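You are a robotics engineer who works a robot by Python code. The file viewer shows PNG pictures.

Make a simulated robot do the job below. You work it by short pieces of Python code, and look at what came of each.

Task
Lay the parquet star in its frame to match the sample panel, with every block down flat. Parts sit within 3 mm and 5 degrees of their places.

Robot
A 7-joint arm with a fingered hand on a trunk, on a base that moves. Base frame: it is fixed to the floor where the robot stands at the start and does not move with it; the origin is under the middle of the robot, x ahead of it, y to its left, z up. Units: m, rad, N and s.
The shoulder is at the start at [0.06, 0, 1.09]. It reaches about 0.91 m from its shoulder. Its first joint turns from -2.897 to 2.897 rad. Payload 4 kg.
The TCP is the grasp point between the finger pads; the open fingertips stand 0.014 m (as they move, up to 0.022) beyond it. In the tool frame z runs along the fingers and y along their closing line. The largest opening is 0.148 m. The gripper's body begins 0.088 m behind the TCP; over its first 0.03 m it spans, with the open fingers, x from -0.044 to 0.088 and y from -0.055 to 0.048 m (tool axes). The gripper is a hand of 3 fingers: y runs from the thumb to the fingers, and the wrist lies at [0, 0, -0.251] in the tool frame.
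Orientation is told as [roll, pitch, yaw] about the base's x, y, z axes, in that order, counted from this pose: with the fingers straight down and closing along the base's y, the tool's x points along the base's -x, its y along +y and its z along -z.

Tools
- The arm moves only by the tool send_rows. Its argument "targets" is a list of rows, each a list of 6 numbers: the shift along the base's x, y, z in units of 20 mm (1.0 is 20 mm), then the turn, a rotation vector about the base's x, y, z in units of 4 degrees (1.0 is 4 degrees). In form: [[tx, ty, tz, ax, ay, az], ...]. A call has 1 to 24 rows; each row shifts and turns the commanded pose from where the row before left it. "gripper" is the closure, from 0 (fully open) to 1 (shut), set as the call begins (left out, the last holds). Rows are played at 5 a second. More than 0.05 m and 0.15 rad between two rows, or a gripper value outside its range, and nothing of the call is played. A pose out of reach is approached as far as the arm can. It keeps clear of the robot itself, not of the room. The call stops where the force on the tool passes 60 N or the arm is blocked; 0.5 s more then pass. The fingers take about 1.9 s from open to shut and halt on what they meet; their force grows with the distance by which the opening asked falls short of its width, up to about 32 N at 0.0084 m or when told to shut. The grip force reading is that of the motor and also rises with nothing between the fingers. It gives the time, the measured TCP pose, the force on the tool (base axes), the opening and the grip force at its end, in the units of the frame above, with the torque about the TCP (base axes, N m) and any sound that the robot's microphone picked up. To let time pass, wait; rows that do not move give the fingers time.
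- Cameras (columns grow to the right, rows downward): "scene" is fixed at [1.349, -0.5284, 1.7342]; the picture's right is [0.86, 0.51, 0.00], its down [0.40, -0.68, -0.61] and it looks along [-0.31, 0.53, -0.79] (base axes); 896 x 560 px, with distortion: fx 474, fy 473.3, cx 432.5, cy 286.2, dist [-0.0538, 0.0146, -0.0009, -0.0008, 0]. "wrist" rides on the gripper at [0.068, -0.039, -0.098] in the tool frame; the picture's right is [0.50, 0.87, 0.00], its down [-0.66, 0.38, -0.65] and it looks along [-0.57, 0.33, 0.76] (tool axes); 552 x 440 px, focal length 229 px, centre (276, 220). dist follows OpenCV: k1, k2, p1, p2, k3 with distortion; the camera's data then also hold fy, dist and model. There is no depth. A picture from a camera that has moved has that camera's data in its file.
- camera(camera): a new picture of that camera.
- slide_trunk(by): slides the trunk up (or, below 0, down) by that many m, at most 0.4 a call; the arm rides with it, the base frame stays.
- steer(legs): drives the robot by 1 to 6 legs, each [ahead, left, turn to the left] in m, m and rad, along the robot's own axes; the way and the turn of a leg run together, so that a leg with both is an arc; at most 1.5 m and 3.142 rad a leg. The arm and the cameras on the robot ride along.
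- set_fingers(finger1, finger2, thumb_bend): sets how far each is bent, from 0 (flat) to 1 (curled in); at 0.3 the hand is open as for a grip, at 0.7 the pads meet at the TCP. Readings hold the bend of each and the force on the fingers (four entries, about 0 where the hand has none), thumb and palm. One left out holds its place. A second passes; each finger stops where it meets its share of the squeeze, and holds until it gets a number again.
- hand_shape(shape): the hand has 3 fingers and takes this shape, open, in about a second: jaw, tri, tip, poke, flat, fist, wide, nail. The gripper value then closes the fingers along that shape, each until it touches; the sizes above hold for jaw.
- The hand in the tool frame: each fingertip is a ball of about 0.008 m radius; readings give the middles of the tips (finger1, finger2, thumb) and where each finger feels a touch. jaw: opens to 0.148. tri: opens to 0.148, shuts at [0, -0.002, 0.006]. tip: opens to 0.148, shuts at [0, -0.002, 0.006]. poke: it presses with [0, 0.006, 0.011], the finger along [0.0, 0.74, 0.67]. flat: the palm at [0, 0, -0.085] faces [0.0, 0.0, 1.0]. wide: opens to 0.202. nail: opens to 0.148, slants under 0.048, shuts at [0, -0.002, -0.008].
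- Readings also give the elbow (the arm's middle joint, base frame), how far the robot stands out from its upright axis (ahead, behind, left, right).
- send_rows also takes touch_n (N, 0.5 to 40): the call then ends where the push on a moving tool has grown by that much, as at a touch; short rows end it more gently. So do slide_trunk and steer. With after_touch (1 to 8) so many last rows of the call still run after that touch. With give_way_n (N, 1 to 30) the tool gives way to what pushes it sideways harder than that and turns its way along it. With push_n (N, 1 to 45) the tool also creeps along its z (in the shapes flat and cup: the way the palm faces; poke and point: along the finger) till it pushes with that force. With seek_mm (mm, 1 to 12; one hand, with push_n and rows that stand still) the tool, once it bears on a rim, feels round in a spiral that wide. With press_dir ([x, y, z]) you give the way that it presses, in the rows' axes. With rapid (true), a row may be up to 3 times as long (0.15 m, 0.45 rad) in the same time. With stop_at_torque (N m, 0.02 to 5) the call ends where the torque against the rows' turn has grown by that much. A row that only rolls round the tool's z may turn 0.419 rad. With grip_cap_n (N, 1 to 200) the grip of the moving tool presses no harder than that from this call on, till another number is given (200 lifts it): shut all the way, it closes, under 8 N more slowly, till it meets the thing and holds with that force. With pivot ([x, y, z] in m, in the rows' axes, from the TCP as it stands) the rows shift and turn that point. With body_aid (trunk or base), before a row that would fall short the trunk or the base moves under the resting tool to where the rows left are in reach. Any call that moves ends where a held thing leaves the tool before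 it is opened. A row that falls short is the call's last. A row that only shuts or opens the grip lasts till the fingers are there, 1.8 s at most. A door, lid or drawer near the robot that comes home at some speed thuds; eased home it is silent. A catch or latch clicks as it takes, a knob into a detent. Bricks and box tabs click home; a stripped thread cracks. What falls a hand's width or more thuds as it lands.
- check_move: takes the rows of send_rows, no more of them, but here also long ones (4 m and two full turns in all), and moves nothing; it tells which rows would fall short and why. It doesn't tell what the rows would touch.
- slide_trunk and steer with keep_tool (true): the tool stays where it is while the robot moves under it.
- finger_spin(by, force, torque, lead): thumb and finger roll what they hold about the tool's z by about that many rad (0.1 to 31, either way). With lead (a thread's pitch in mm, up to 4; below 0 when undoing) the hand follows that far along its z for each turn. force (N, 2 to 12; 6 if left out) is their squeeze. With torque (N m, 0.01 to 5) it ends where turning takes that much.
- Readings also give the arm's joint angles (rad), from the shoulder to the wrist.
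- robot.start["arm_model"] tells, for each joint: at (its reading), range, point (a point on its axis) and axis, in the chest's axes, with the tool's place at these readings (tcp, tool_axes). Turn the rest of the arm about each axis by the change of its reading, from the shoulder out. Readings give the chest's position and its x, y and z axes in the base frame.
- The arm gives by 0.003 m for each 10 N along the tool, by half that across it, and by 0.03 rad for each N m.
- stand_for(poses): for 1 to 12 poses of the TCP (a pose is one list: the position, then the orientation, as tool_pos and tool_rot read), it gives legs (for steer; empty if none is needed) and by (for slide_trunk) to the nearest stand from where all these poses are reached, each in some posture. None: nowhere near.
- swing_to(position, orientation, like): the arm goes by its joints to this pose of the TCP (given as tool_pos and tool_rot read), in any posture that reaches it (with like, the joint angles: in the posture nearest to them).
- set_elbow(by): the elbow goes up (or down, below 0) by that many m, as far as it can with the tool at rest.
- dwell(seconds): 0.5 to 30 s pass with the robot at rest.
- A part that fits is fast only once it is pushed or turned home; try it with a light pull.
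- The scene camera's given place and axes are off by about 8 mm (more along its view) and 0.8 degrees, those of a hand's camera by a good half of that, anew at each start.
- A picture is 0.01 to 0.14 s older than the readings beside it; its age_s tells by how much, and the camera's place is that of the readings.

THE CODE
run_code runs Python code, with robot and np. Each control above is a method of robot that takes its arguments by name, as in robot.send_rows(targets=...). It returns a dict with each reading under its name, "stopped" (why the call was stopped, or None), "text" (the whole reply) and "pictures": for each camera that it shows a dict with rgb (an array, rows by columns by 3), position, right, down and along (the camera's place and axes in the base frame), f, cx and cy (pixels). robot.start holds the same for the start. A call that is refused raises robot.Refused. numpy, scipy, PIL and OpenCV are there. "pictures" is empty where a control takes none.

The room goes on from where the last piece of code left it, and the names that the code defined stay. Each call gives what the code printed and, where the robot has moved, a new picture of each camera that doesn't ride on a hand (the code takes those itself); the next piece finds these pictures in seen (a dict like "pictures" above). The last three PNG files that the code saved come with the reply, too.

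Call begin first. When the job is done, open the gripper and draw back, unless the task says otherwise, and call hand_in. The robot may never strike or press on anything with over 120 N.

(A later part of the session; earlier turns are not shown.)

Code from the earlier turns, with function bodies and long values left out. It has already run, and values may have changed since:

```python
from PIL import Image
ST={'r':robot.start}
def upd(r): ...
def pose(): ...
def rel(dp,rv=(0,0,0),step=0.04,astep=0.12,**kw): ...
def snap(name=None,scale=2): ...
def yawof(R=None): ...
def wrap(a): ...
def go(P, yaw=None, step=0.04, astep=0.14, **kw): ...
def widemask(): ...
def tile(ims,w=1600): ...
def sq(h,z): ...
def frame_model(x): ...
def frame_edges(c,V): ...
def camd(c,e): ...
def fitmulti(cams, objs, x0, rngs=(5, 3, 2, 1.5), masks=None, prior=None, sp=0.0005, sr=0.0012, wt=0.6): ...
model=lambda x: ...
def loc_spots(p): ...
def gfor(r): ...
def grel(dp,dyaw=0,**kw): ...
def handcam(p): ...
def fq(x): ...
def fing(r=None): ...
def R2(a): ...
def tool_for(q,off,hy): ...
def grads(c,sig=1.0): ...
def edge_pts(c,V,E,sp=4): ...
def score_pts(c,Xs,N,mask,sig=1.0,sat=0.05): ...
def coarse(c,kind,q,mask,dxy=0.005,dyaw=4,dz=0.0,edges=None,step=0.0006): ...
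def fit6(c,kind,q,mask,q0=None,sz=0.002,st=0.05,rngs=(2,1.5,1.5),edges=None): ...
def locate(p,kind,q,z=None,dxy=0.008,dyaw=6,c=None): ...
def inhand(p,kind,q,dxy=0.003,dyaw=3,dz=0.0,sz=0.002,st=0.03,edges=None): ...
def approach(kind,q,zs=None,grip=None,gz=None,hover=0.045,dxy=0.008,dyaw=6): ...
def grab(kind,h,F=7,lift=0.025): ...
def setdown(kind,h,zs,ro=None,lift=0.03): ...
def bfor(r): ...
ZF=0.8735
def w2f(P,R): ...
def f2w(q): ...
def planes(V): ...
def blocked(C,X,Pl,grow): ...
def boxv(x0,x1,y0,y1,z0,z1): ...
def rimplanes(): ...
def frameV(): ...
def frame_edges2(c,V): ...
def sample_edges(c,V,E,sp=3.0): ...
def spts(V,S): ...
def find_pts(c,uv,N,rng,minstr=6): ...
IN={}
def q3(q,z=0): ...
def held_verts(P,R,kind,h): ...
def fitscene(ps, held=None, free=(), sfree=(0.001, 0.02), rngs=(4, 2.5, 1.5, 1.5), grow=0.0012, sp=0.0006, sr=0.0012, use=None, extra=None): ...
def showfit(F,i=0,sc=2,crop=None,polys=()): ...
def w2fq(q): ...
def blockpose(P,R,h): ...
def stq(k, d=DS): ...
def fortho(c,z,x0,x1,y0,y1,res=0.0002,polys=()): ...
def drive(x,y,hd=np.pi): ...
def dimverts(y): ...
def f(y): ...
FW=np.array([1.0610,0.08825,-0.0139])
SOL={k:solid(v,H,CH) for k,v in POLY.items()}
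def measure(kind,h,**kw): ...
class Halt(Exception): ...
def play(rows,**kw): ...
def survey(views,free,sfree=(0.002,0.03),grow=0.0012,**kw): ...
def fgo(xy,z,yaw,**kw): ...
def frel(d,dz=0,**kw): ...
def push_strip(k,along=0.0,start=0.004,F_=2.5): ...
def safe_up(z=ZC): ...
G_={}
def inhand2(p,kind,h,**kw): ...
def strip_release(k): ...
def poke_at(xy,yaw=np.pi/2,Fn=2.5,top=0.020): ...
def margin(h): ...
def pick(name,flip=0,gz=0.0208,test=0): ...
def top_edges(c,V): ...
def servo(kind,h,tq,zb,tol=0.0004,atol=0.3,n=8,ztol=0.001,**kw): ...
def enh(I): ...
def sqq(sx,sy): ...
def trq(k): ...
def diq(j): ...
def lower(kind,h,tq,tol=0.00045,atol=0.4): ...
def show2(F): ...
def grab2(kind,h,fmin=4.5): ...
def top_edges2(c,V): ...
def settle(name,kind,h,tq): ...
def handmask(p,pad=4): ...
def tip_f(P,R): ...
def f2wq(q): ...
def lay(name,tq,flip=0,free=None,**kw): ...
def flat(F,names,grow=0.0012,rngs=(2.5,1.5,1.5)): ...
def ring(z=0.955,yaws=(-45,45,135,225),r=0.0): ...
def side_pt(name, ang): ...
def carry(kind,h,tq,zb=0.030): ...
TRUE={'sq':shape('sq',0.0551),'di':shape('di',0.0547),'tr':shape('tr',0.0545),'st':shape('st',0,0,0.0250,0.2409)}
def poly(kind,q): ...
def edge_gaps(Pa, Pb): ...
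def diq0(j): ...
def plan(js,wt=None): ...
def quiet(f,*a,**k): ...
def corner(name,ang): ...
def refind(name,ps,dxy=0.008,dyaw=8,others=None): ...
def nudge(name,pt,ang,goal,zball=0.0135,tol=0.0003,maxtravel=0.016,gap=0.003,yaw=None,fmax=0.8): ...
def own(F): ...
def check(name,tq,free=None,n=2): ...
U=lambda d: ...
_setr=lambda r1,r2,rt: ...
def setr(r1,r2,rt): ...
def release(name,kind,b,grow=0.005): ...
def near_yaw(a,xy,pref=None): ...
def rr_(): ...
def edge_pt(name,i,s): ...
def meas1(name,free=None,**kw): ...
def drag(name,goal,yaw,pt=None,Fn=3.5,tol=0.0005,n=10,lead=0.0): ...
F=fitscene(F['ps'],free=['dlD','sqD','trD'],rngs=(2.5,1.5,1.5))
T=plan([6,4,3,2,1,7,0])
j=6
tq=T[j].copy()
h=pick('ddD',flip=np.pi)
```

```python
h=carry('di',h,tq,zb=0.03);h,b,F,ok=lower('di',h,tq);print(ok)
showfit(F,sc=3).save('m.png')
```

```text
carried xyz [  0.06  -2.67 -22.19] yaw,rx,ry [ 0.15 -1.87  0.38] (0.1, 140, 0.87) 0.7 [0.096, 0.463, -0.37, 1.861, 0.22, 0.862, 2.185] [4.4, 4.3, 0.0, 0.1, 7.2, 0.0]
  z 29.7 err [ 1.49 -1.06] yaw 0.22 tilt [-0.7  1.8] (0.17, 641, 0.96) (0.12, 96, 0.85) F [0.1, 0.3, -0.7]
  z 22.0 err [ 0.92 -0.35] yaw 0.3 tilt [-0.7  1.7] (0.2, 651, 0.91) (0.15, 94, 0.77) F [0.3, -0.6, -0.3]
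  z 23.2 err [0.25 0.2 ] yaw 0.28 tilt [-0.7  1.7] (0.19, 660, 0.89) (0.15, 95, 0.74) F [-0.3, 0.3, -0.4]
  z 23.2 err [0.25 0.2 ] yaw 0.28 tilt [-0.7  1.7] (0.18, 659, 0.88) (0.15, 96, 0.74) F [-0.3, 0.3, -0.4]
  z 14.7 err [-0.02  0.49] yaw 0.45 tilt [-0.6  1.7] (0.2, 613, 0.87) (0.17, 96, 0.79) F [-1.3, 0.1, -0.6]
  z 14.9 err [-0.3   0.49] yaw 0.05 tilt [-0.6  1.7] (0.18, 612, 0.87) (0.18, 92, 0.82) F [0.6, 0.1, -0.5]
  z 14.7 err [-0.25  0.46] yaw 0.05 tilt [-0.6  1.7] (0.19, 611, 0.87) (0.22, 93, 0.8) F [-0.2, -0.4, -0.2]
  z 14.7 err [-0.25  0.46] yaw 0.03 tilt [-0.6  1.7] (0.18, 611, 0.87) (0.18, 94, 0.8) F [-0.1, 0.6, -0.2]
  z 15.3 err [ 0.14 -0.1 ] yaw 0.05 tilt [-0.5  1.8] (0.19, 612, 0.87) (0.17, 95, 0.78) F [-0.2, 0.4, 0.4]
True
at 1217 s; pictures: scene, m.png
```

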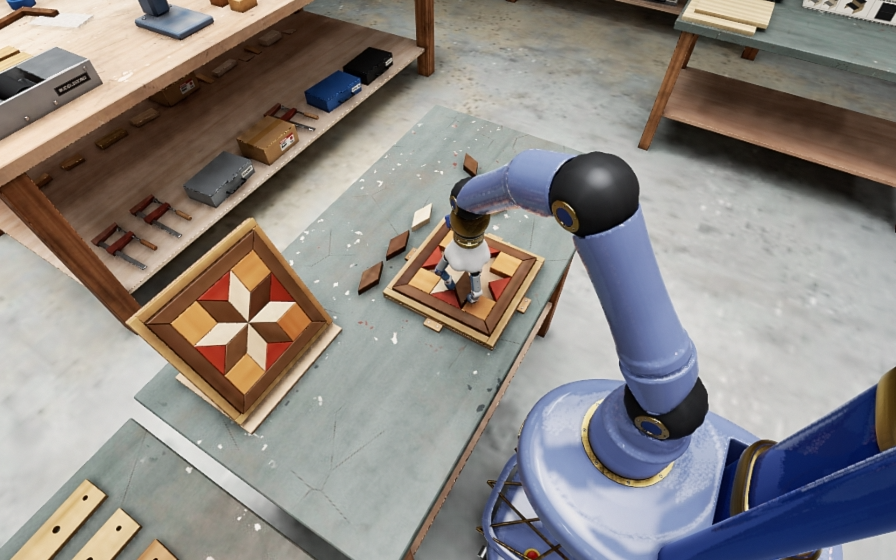

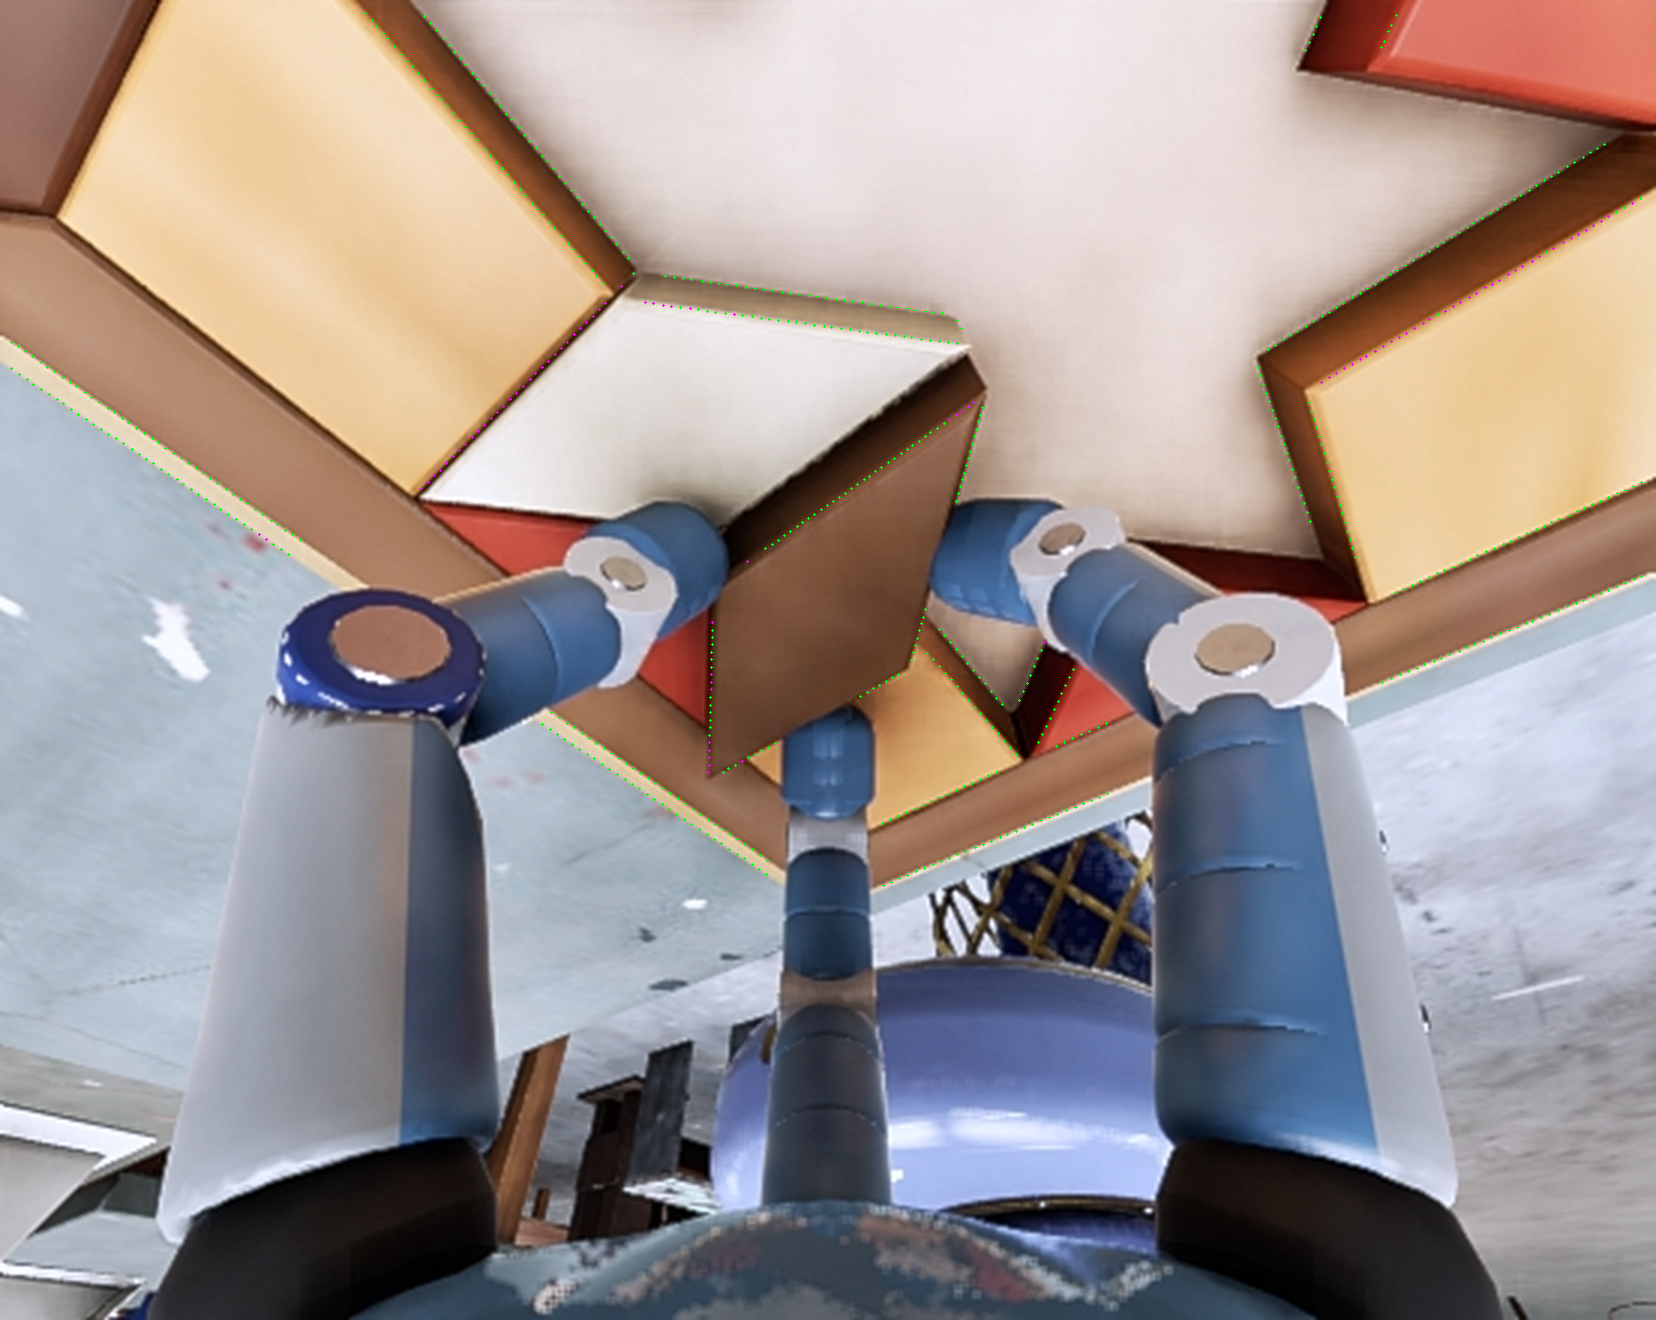

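```python
def release(name,kind,b):
    t=np.array(ST['r']['fingertips']);rr=np.hypot(t[:,0],t[:,1])
    for cap in (4,2.5,1.5,1.0):
        try: r=upd(robot.send_rows(targets=[[0]*6]*3,grip_cap_n=cap))
        except Exception as e: print(e)
        print('  cap',cap,r['finger forces'],rr_(),r['stopped'])
        if max(r['finger forces'])<0.35: break
    r=setr(rr[0]+0.003,rr[1]+0.003,rr[2]+0.003)
    print('  released',r['finger forces'],rr_(),r['force'],r.get('sound'))
    if max(r['finger forces'])>0.35: r=setr(rr[0]+0.005,rr[1]+0.005,rr[2]+0.005);print('  again',r['finger forces'],rr_())
    IN[name]=[kind,np.array([b[0],b[1],b[3]])];G_['rel']=snap();safe_up(ZF+0.07);rel([0,0,0],grip_cap_n=12)
def settle(name,kind,h,tq,dz=0.002):
    r=rel([0,0,-dz],step=0.001,touch_n=2.0)
    if r['stopped']: rel([0,0,0.0005])
    h,b,F=measure(kind,h);print('  before release',np.round((b[:2]-tq[:2])*1e3,2),'z',round(b[2]*1e3,1),'yaw',round(np.degrees(wrap(b[3]-tq[2])),2),np.round(np.degrees(b[4:]),1),F['info'],F['hinfo'],ST['r']['force'],ST['r']['finger forces'])
    G_.update(h=h,b=b,F=F)
    if b[2]>0.0178 or np.linalg.norm(b[:2]-tq[:2])>0.0014: showfit(F,sc=3).save('m.png');raise Halt('not seated')
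    release(name,kind,b)
settle('ddD','di',h,tq);F=check('ddD',tq,free=['dlD']);show2(F);print(np.round(poly('di',IN['ddD'][1])*1e3,1))
```

```text
before release [-0.1   0.04] z 13.3 yaw 0.25 [-0.7  1.6] (0.2, 612, 0.87) (0.18, 95, 0.78) [-0.6, 0.9, -0.7] [4.4, 4.4, 0.0, 0.0, 7.3, 0.0]
  cap 4 [1.0, 1.0, 0.0, 0.0, 1.6, 0.0] [30.3 30.1 30.4] None
  cap 2.5 [0.6, 0.6, 0.1, 0.0, 1.1, 0.0] [30.3 30.1 31.7] None
  cap 1.5 [0.6, 0.5, 0.1, 0.1, 0.8, 0.0] [30.3 31.1 31.7] None
  cap 1.0 [0.3, 0.4, 0.1, 0.0, 0.8, 0.0] [30.3 31.1 31.2] None
  released [0.0, 0.0, 0.0, 0.0, 0.1, 0.1] [32.9 31.2 32.5] [-0.5, 0.0, 0.9] None
  => ddD off target [-0.95  1.02] -0.55 +- [0.22 0.26] (0.15, 1844, 0.92) own (91, 1.0) score 0.88
     dlD [-20.06 -47.48  66.97] (101, 0.99)
   ddD xyz [ 20.85 -49.6   -0.11] yaw,rx,ry [-68.28   0.12   0.2 ] 107 0.11
[[  0.2  -0.7]
 [ -0.4 -55.4]
 [ 37.9 -94.5]
 [ 38.4 -39.8]]
at 1232 s; pictures: scene, m.png
```

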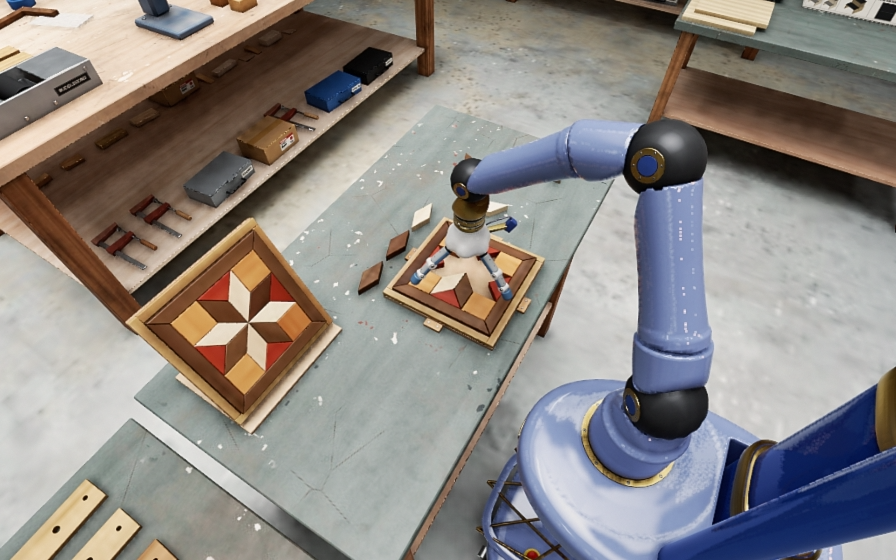

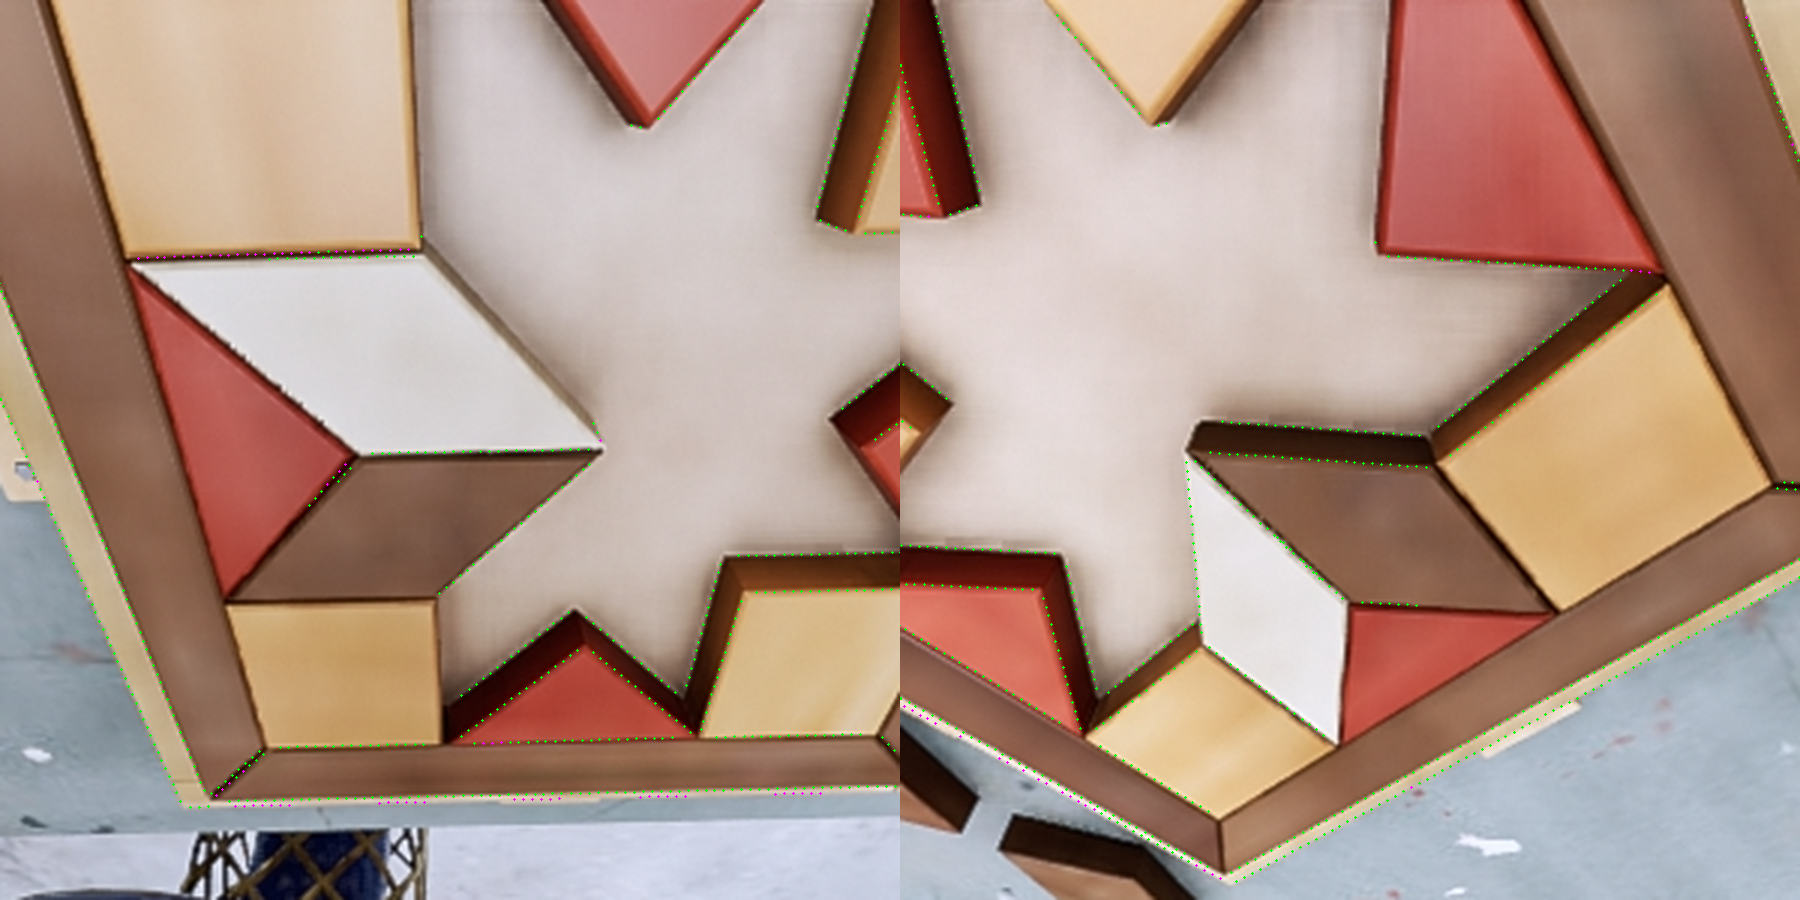

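```python
print(np.round(SOL['di']*1e3,2));print(np.round(np.array(TRUE['di'])*1e3,2) if 'di' in TRUE else TRUE.keys())
```

```text
[[-50.67   0.     0.  ]
 [  0.   -20.99   0.  ]
 [ 50.67   0.     0.  ]
 [  0.    20.99   0.  ]
 [-50.67   0.    18.  ]
 [  0.   -20.99  18.  ]
 [ 50.67   0.    18.  ]
 [  0.    20.99  18.  ]
 [-45.45  -0.    20.  ]
 [ -0.   -18.83  20.  ]
 [ 45.45   0.    20.  ]
 [  0.    18.83  20.  ]]
[[-50.54   0.  ]
 [  0.   -20.93]
 [ 50.54   0.  ]
 [  0.    20.93]]
at 1232 s; pictures: none, as the robot has not moved
```

```python
def vortho(F,x0,x1,y0,y1,res=0.00015,js=range(8),z=0.019,nom=True):
    polys=[poly('di',diq0(j)) for j in js] if nom else [poly(*IN[k]) for k in IN if IN[k][0]=='di']
    ims=[fortho(c,z,x0,x1,y0,y1,res,polys) for c in F['cams']]
    W=sum(i.width for i in ims);O=Image.new('RGB',(W,ims[0].height));x=0
    for i in ims: O.paste(i,(x,0));x+=i.width
    return O
vortho(F,-0.06,0.06,-0.11,0.02,js=[5,6]).save('m.png')
```

```text
at 1232 s; pictures: m.png
```

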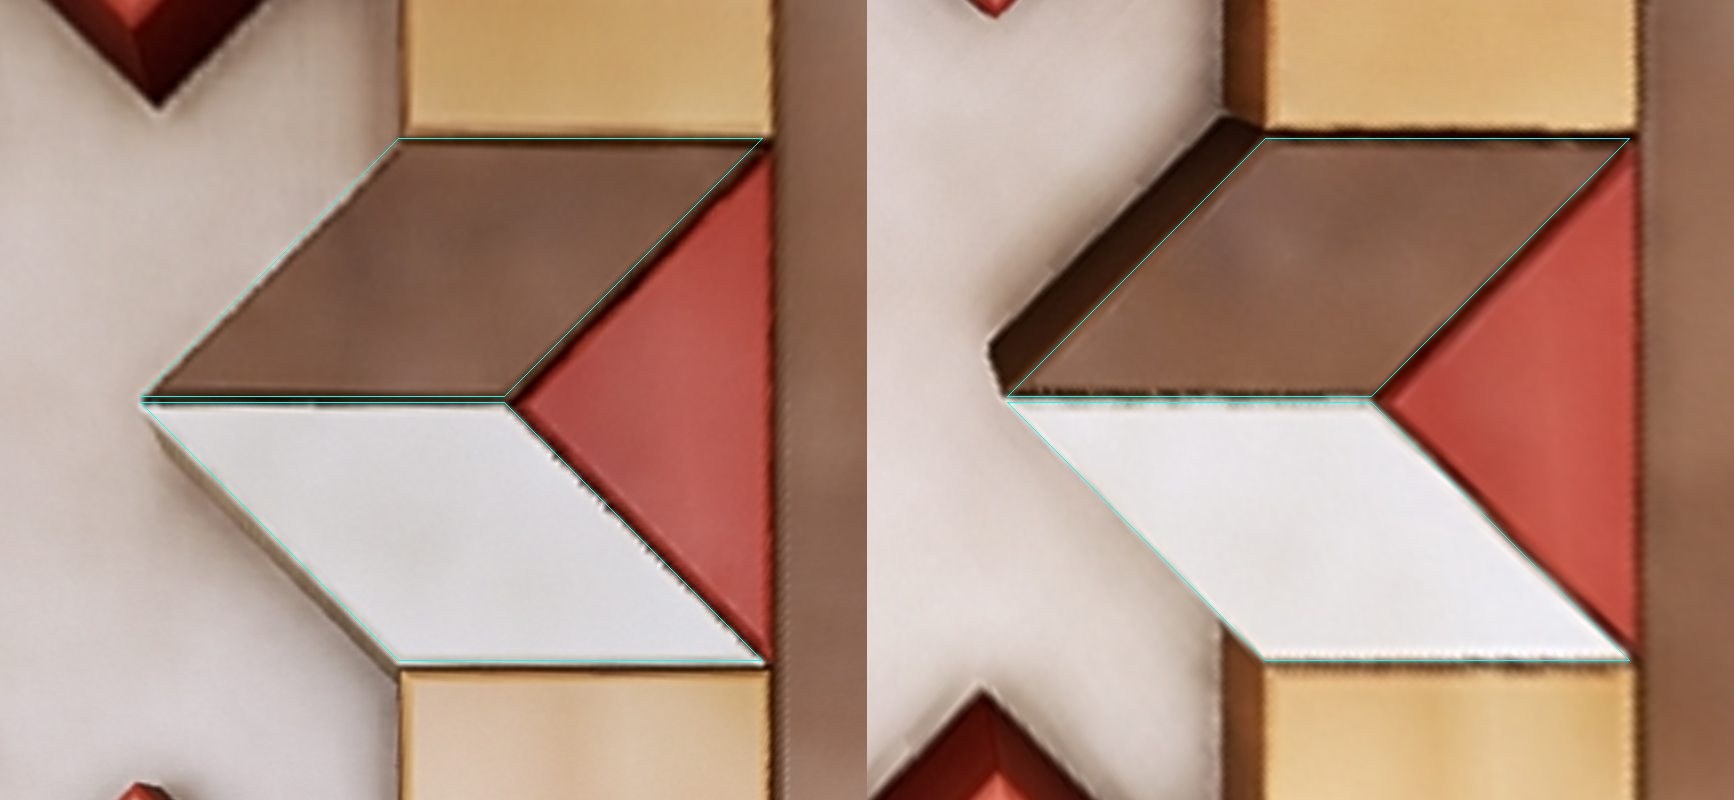

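```python
IN['ddD'][1]=np.array([0.0196,-0.0482,np.radians(-67.9)]);IN['dlD'][1]=np.array([-0.0198,-0.0475,np.radians(67.4)])
def check(name,tq,free=None,n=2):
    upd(robot.hand_shape(shape='wide'));q=IN[name][1].copy();ps=[];w=f2w(q)
    bx,by,_=ST['r']['robot x, y, heading'];c0=np.arctan2(w[1]-by,w[0]-bx)-np.pi/2;y0=yawof()
    a=np.arctan2(q[1],q[0])-np.radians(30);ys=[c0+np.clip(wrap(a+d-c0),-2.8,2.8) for d in np.radians([-35,35] if IN[name][0]!='di' else [-65,65])]
    ys.sort(key=lambda y:abs((y-c0)-wrap(y0-c0)))
    for y in ys:
        t=f2w([q[0]*0.8,q[1]*0.8,0]);go([t[0],t[1],ZF+0.068],y);ps.append(snap())
    q1,s=refind(name,ps,dxy=0.006,dyaw=5);print('  refind',np.round((q1-q)*[1e3,1e3,57.3],1),round(s,2))
    IN[name][1]=q1 if (np.linalg.norm(q1[:2]-q[:2])>0.0024 or abs(q1[2]-q[2])>0.03) else (q+q1)/2
    F=fitscene(ps,free=[name]+(free or []),sfree=(0.0006,0.012),rngs=(2.5,1.5,1.5));F['ps']=ps
    for k,v in F['q'].items(): IN[k][1]=v
    d=IN[name][1]-tq;print('  =>',name,'off target',np.round(d[:2]*1e3,2),round(np.degrees(wrap(d[2])),2),'+-',np.round(F['sdq'][name][:2]*1e3,2),F['info'],'own',own(F).get(name))
    for k in free or []: print('    ',k,np.round(IN[k][1]*[1e3,1e3,57.296],2),own(F).get(k))
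    flat(F,[name]);return F
T=plan([4,3,2,1,7,0])
drive(1.545,0.04);print(ST['r']['robot x, y, heading'],ST['r']['tool_pos'])
```

```text
  slot 4 dev [-0.39 -0.09] 0.17 gaps [1.2 1.1 1.1 1.  1.1 0.9 1.4 1.5]
  slot 3 dev [-0.48  0.39] 0.28 gaps [1.3 1.1 1.5 1.4 1.5 1.4 1.9 1.5]
  slot 2 dev [-0.47  1.63] -0.09 gaps [1.2 1.4 1.4 1.8 1.5 1.9 1.5 1.4]
  slot 1 dev [ 0.12 -0.05] -0.17 gaps [1.3 1.1 0.6 1.  1.4 1.5 0.8 1.4]
  slot 7 dev [ 0.94 -0.56] 0.28 gaps [1.4 1.  1.2 1.5 1.7 1.1 1.3 1.4]
  slot 0 dev [ 0.05 -0.08] 0.42 gaps [1.6 0.9 0.7 0.8 1.4 0.8 1.4 1.3]
base [1.5389, 0.0403, -3.142]
[1.5389, 0.0403, -3.142] [1.0677, 0.2162, 0.9417]
at 1234 s; pictures: scene
```

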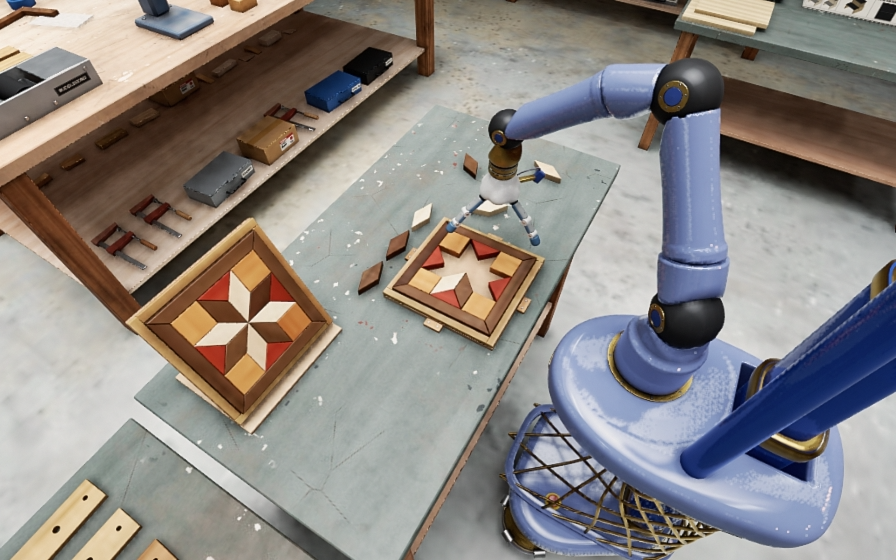

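```python
j=4;tq=T[j].copy();tq[2]=wrap(tq[2]-np.pi);G_['tq']=tq;print(np.round(tq*[1e3,1e3,57.296],2))
h=pick('ddB',flip=np.pi)
h=carry('di',h,tq,zb=0.03);h,b,F,ok=lower('di',h,tq);print(ok)
showfit(F,sc=3).save('m.png')
```

```text
[-48.19 -19.89  22.67]
found xyz [869.95 -20.63   1.39] yaw,rx,ry [90.57] (0.1, 162, 0.95, 0.83)
  pre xyz [  0.05  -1.41 -18.92] yaw,rx,ry [ 0.64  0.07 -0.1 ] (0.22, 168, 0.74, 0.77)
  pre xyz [ -0.7  -2.5 -19.7] yaw,rx,ry [-0.23  0.07 -0.08] (0.12, 177, 0.85, 0.8)
  pre xyz [  0.31  -1.92 -21.49] yaw,rx,ry [-0.2   0.07 -0.05] (0.14, 172, 0.87, 0.8)
  grip 0.028 0.028 [3.8, 4.0, 0.0, 0.1, 6.4, 0.1]
  shut xyz [  0.37  -2.19 -22.17] yaw,rx,ry [-0.28  0.11 -0.28] (0.09, 141, 0.86, 0.74)
  lifted xyz [  0.61  -2.38 -22.49] yaw,rx,ry [-0.38 -1.2  -0.11] (0.13, 139, 0.84, 0.71) [4.0, 3.8, 0.0, 0.0, 6.2, 0.0]
  margin 2.7
  carried xyz [  0.77  -2.38 -22.78] yaw,rx,ry [-0.32 -1.89  0.06] (0.1, 136, 0.88) 0.67 [0.017, 0.513, -0.07, 1.735, 0.042, 0.895, 1.08] [3.7, 4.0, 0.0, 0.0, 6.1, 0.0]
  z 30.6 err [0.29 0.53] yaw 0.04 tilt [-1.6 -0.9] (0.25, 637, 0.88) (0.14, 94, 0.87) F [0.4, -0.5, -0.1]
  z 23.8 err [-0.22  0.12] yaw 0.15 tilt [-1.6 -0.8] (0.23, 631, 0.89) (0.21, 94, 0.82) F [0.0, 0.4, -0.6]
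  z 23.8 err [-0.23  0.11] yaw 0.15 tilt [-1.6 -0.8] (0.23, 631, 0.88) (0.2, 94, 0.8) F [0.0, 0.4, -0.6]
  z 13.7 err [ 0.95 -0.2 ] yaw 0.26 tilt [-1.5 -0.9] (0.18, 605, 0.9) (0.24, 97, 0.76) F [-0.6, 0.0, -0.8]
  z 13.6 err [ 1.07 -0.21] yaw 0.24 tilt [-1.5 -0.9] (0.19, 604, 0.9) (0.21, 97, 0.78) F [0.8, 0.7, -0.2]
  z 13.5 err [ 0.97 -0.32] yaw 0.26 tilt [-1.4 -0.9] (0.18, 605, 0.89) (0.22, 97, 0.77) F [0.0, 0.0, -0.5]
  z 13.7 err [-0.14  0.26] yaw 0.69 tilt [-1.6 -0.7] (0.18, 603, 0.87) (0.16, 85, 0.86) F [0.2, -0.4, -0.4]
  z 13.8 err [0.47 0.08] yaw -0.01 tilt [-1.5 -1. ] (0.18, 600, 0.87) (0.25, 97, 0.73) F [0.8, 1.2, 0.4]
  z 13.6 err [ 0.5 -0. ] yaw -0.13 tilt [-1.5 -1. ] (0.19, 601, 0.89) (0.22, 94, 0.73) F [1.7, 1.0, -0.2]
False
at 1255 s; pictures: scene, m.png
```

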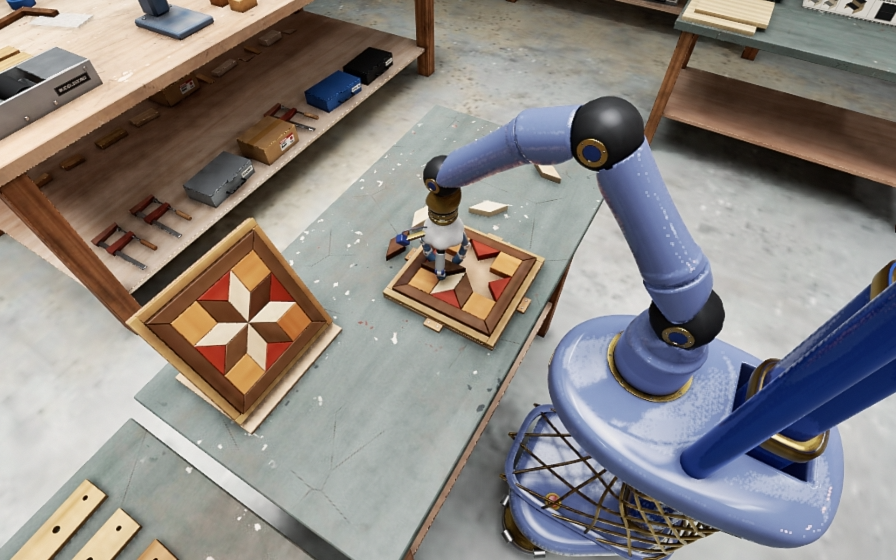

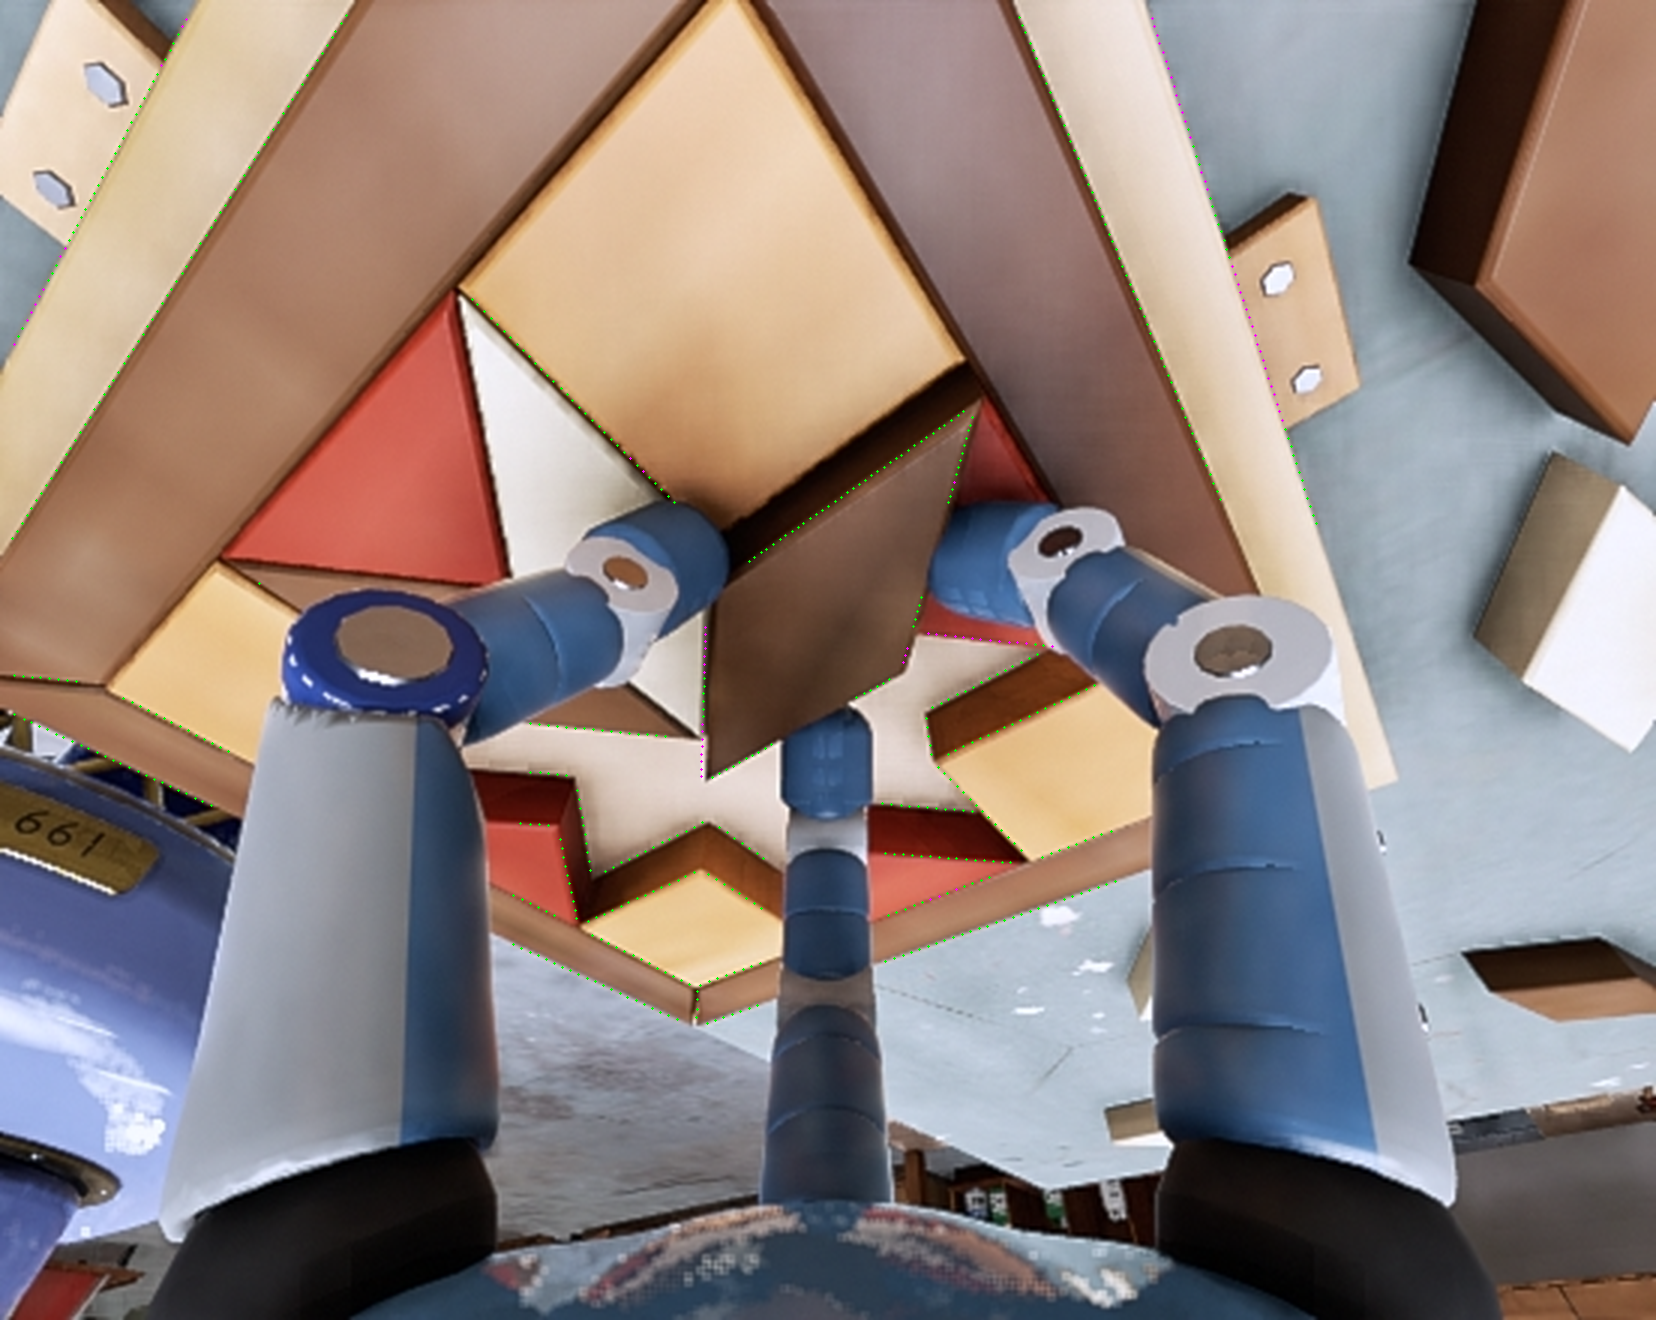

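```python
frel([0.0004,0.0002])
settle('ddB','di',h,tq,dz=0.001);F=check('ddB',tq);vortho(F,-0.11,0.02,-0.075,0.05,js=[4,5,6]).save('m.png');print(np.round(poly('di',IN['ddB'][1])*1e3,1))
```

```text
before release [ 0.58 -0.02] z 13.6 yaw -0.19 [-1.5 -1. ] (0.19, 601, 0.89) (0.2, 92, 0.76) [0.8, -0.2, -0.7] [3.7, 4.0, 0.0, 0.1, 6.3, 0.0]
  cap 4 [0.9, 0.8, 0.0, 0.0, 1.3, 0.0] [29.6 30.4 30.4] None
  cap 2.5 [0.5, 0.5, 0.0, 0.0, 0.8, 0.0] [31.  30.4 30.4] None
  cap 1.5 [0.3, 0.5, 0.1, 0.0, 0.9, 0.0] [31.  30.4 30.4] None
  cap 1.0 [0.3, 0.3, 0.1, 0.0, 0.7, 0.1] [31.  30.4 30.8] stopped in row 3: the held thing left the tool; the commanded pose is now the measured one
  released [0.0, 0.1, 0.0, 0.1, 0.0, 0.1] [32.9 33.7 32. ] [-0.2, -0.2, 0.0] None
  refind [1. 1. 0.] 0.87
  => ddB off target [0.33 0.63] 0.49 +- [0.22 0.09] (0.19, 1820, 0.87) own (124, 0.89)
   ddB xyz [-47.42 -19.46   0.61] yaw,rx,ry [23.56 -0.2   1.13] 145 0.14
[[-94.3 -39.1]
 [-39.6 -38.5]
 [ -1.4   0.6]
 [-56.1  -0. ]]
at 1271 s; pictures: scene, m.png
```

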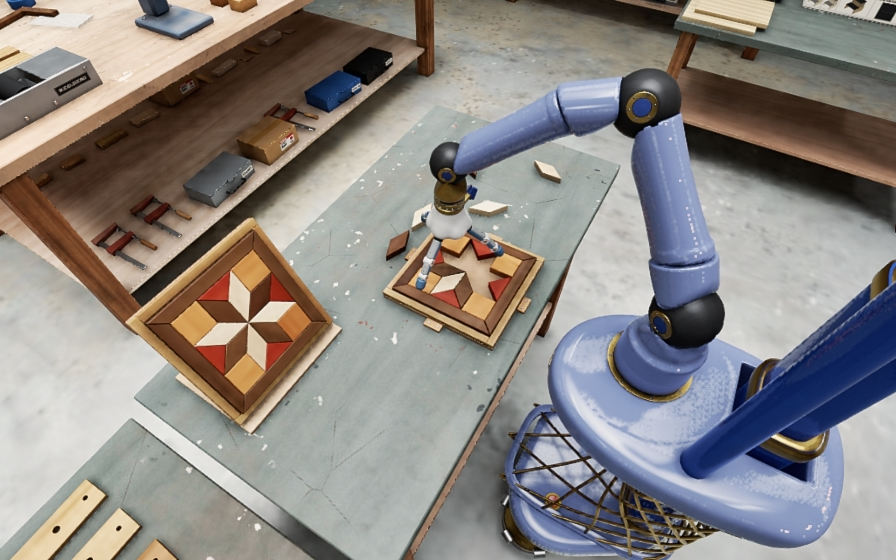

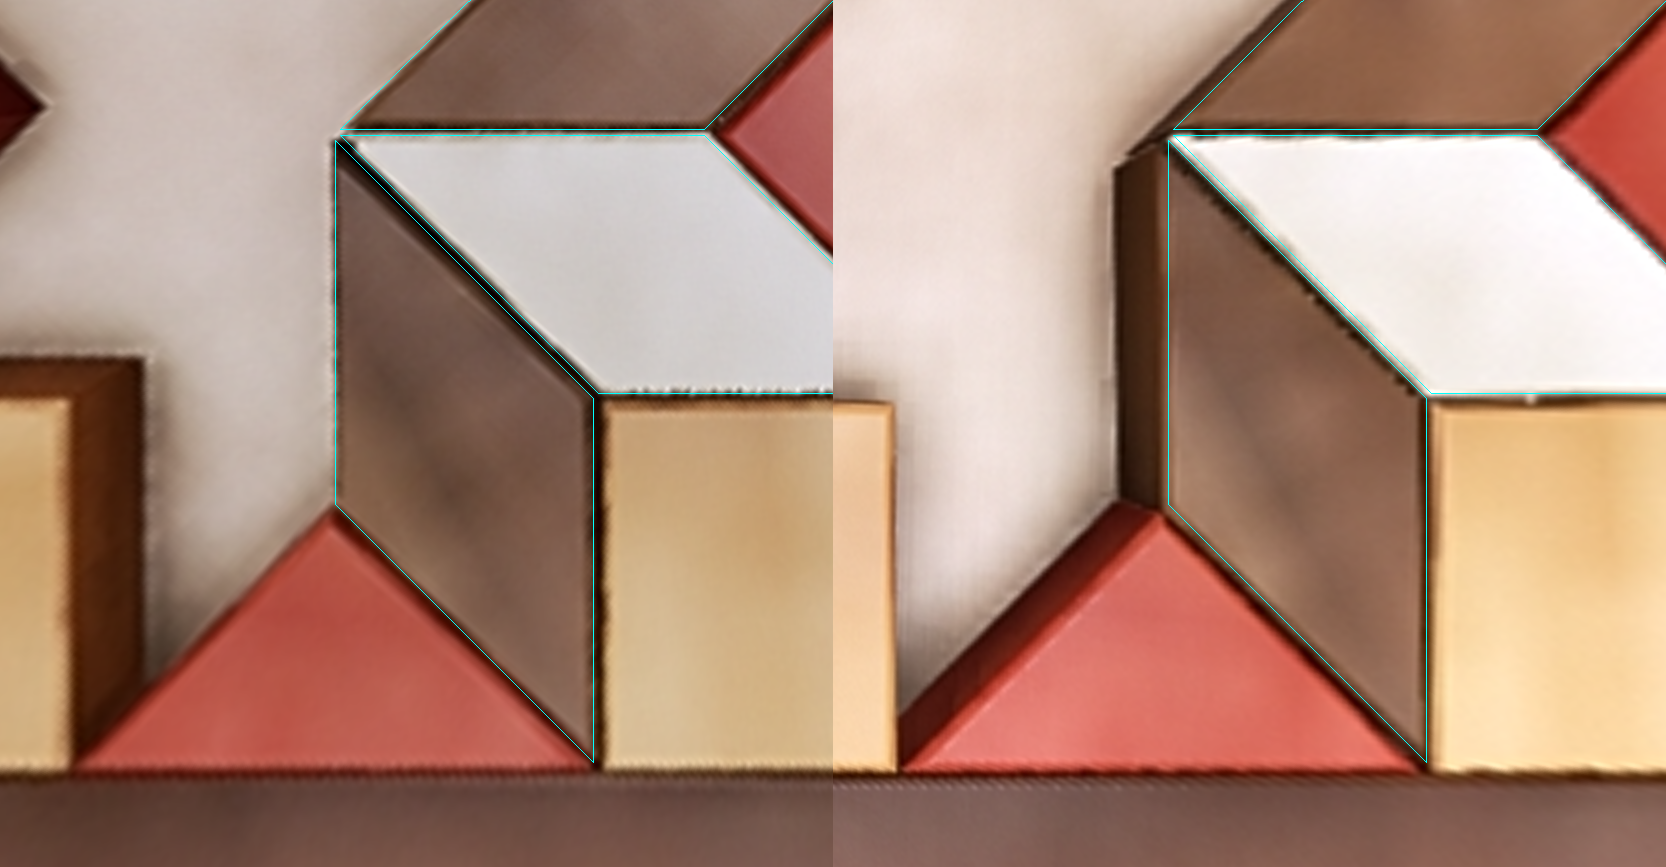

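```python
ps=F['ps'];F=fitscene(ps,free=['ddB','trC','sqA','trA','ddD','trB'],sfree=(0.0006,0.012),rngs=(2.5,1.5,1.5));F['ps']=ps
for k,v in F['q'].items(): print(k,np.round(IN[k][1]*[1e3,1e3,57.3],2),'->',np.round(v*[1e3,1e3,57.3],2),np.round(F['sdq'][k]*[1e3,1e3,57.3],2),own(F).get(k))
print(F['info']);show2(F)
for k in ['ddB','trC']: IN[k][1]=F['q'][k]
T=plan([3,2,1,7,0])
```

```text
ddB [-47.87 -19.26  23.16] -> [-47.89 -19.25  23.24] [0.22 0.1  0.2 ] (119, 0.87)
trC [-79.89  -0.28 -89.92] -> [-80.05   0.58 -90.05] [0.12 0.16 0.29] (85, 1.0)
sqA [-68.46  68.17   0.14] -> [-68.17  68.46   0.55] [0.18 0.13 0.32] (91, 0.83)
trA [   1.4    80.08 -179.74] -> [   1.63   79.93 -179.95] [0.14 0.12 0.27] (117, 0.96)
ddD [ 19.6  -48.2  -67.91] -> [ 19.51 -47.7  -68.  ] [0.15 0.19 0.23] (65, 0.62)
trB [79.61  0.58 90.56] -> [79.91  0.62 90.62] [0.1  0.1  0.19] (150, 1.0)
(0.14, 1848, 0.91)
  slot 3 dev [-0.11  0.66] 0.51 gaps [1.2 0.8 1.6 1.  0.8 1.1 1.7 1.3]
  slot 2 dev [-0.45  2.04] 0.12 gaps [1.3 1.3 1.3 1.4 1.3 1.7 1.6 1.3]
  slot 1 dev [ 0.17 -0.01] -0.12 gaps [1.3 1.1 0.6 0.9 1.4 1.6 0.8 1.3]
  slot 7 dev [ 0.94 -0.57] 0.28 gaps [1.4 1.  1.2 1.5 1.7 1.1 1.3 1.4]
  slot 0 dev [ 0.05 -0.08] 0.44 gaps [1.6 0.9 0.7 0.8 1.3 0.8 1.4 1.3]
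at 1271 s; pictures: m.png
```

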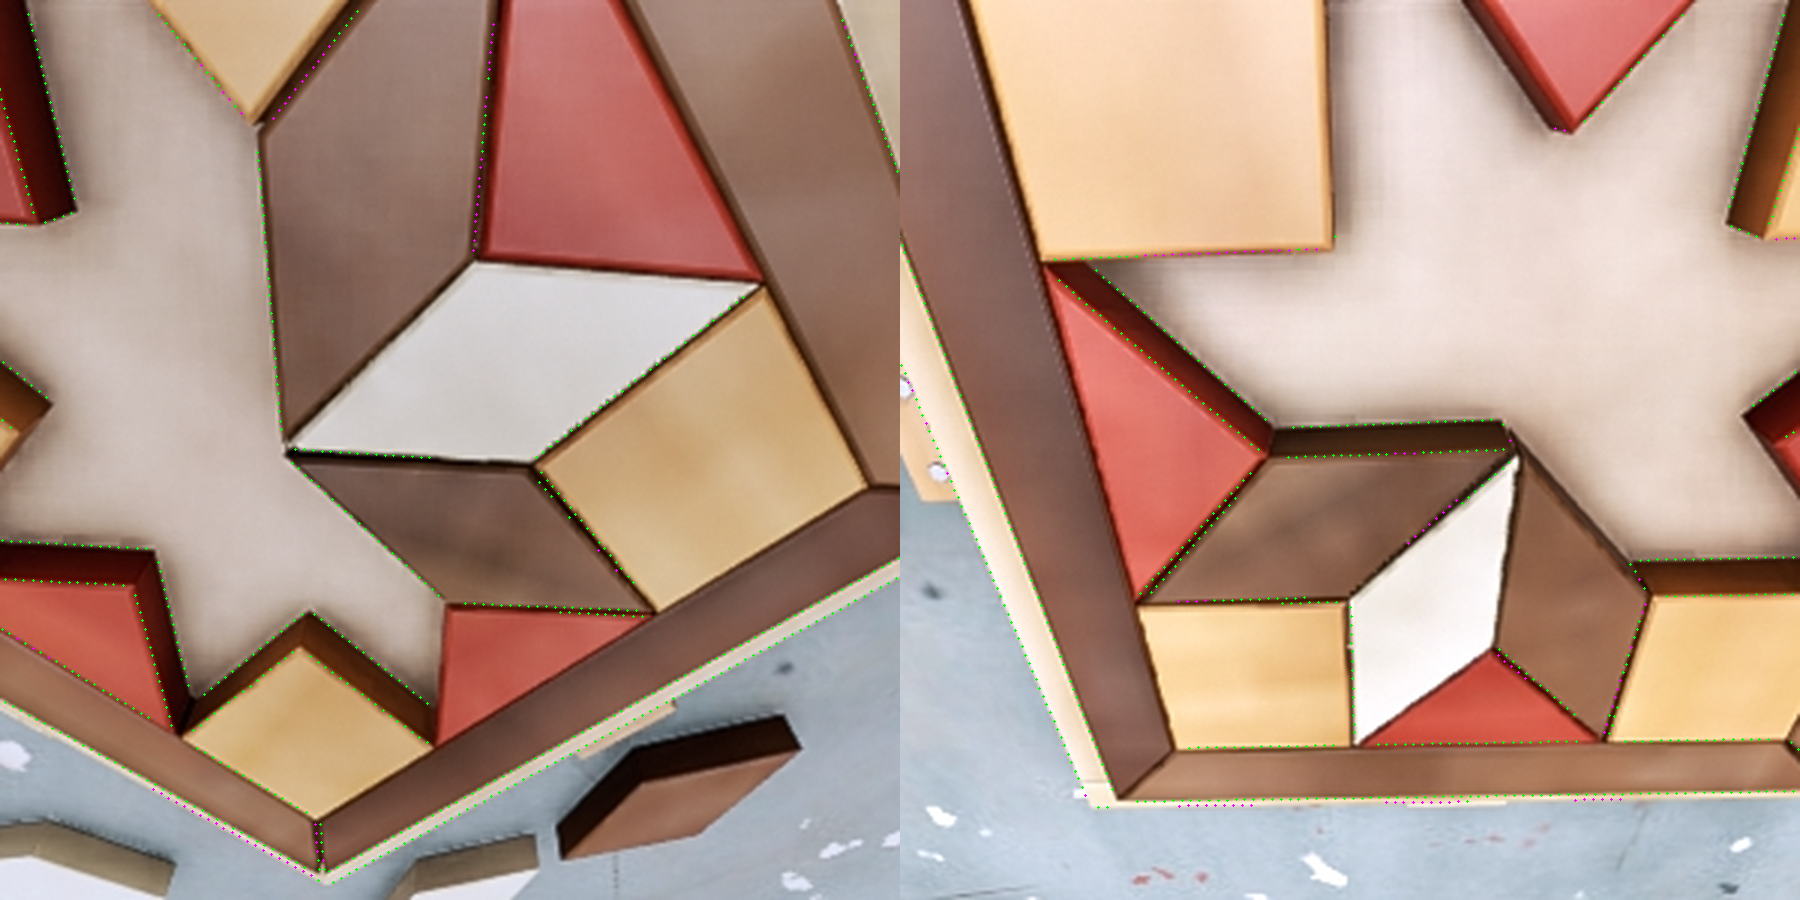

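```python
IN['trA'][1]=F['q']['trA'];IN['trB'][1]=(IN['trB'][1]+F['q']['trB'])/2
def nudge(name,pt,ang,goal,zball=0.0135,tol=0.0003,maxtravel=0.012,gap=0.003,yaw=None,fmax=0.8):
    u=np.array([np.cos(ang),np.sin(ang)]);yaw=ang-np.pi/2 if yaw is None else yaw
    if pose()[0][2]<ZF+0.05: safe_up(ZF+0.06)
    if ST['r']['shape']!='poke': upd(robot.hand_shape(shape='poke'))
    ball=np.array(pt)-u*(0.0085+gap);tip=np.array(ST['r']['fingertips'][2])
    fgo(ball-R2(yaw)@[-tip[0],tip[1]],0.06,yaw);fgo(ball-R2(yaw)@[-tip[0],tip[1]],0.040,yaw,step=0.007)
    F=fitscene([snap()]);t=tip_f(*F['tp'][0]);frel(ball-t[:2])
    r=rel([0,0,zball-t[2]],step=0.003,touch_n=2.0)
    if r['stopped']: snap('m.png');safe_up(ZF+0.06);raise Halt('finger landed on something')
    s0=None;trav=0;moved=0
    while trav<maxtravel:
        F=fitscene([snap()],free=[name],sfree=(0.001,0.02),rngs=(3,2,1.5));IN[name][1]=F['q'][name]
        if s0 is None: s0=IN[name][1][:2].copy()
        moved=(IN[name][1][:2]-s0)@u
        print('   nudge',round(trav*1e3,1),'moved',round(moved*1e3,2),np.round(IN[name][1]*[1e3,1e3,57.3],2),F['info'],own(F).get(name),ST['r']['force'],ST['r']['finger forces'][4])
        left=goal-moved
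        if left<tol or ST['r']['finger forces'][4]>fmax: break
        st=min(0.0008,max(0.0004,left*0.5)) if (moved>0.0003 or trav>gap-0.0012) else 0.001
        frel(u*st);trav+=st
    G_['F']=F
    for k in range(3):
        try: frel(-u*(0.004 if k==0 else 0.0015),step=0.002)
        except Halt as e: print(e);continue
        if ST['r']['finger forces'][4]<0.15 and not ST['r'].get('touch'): break
    safe_up(ZF+0.07)
P=poly(*IN['trA']);print(np.round(P*1e3,1))
ap=P[P[:,1].argmin()];co=P[P[:,0].argmax()]
nudge('trA',ap+(co-ap)*0.35,np.radians(155),0.0010)
tqA=np.array([0,0.0798,IN['trA'][1][2]]);F=check('trA',tqA);show2(F)
```

```text
[[ 40.2  95.9]
 [-36.9  95.8]
 [  1.7  57.4]]
   nudge 0.0 moved 0.0 [   1.1    79.92 -179.9 ] (0.19, 665, 0.94) (24, 0.86) [0.0, -0.6, 0.4] 1.0
  refind [0.  1.5 1. ] 0.8
  => trA off target [0.98 0.21] 0.33 +- [0.14 0.12] (0.18, 1779, 0.87) own (80, 0.9)
   trA xyz [ 0.99 79.89  0.12] yaw,rx,ry [-1.7974e+02 -3.0000e-02 -2.1000e-01] 94 0.1
at 1288 s; pictures: scene, m.png
```

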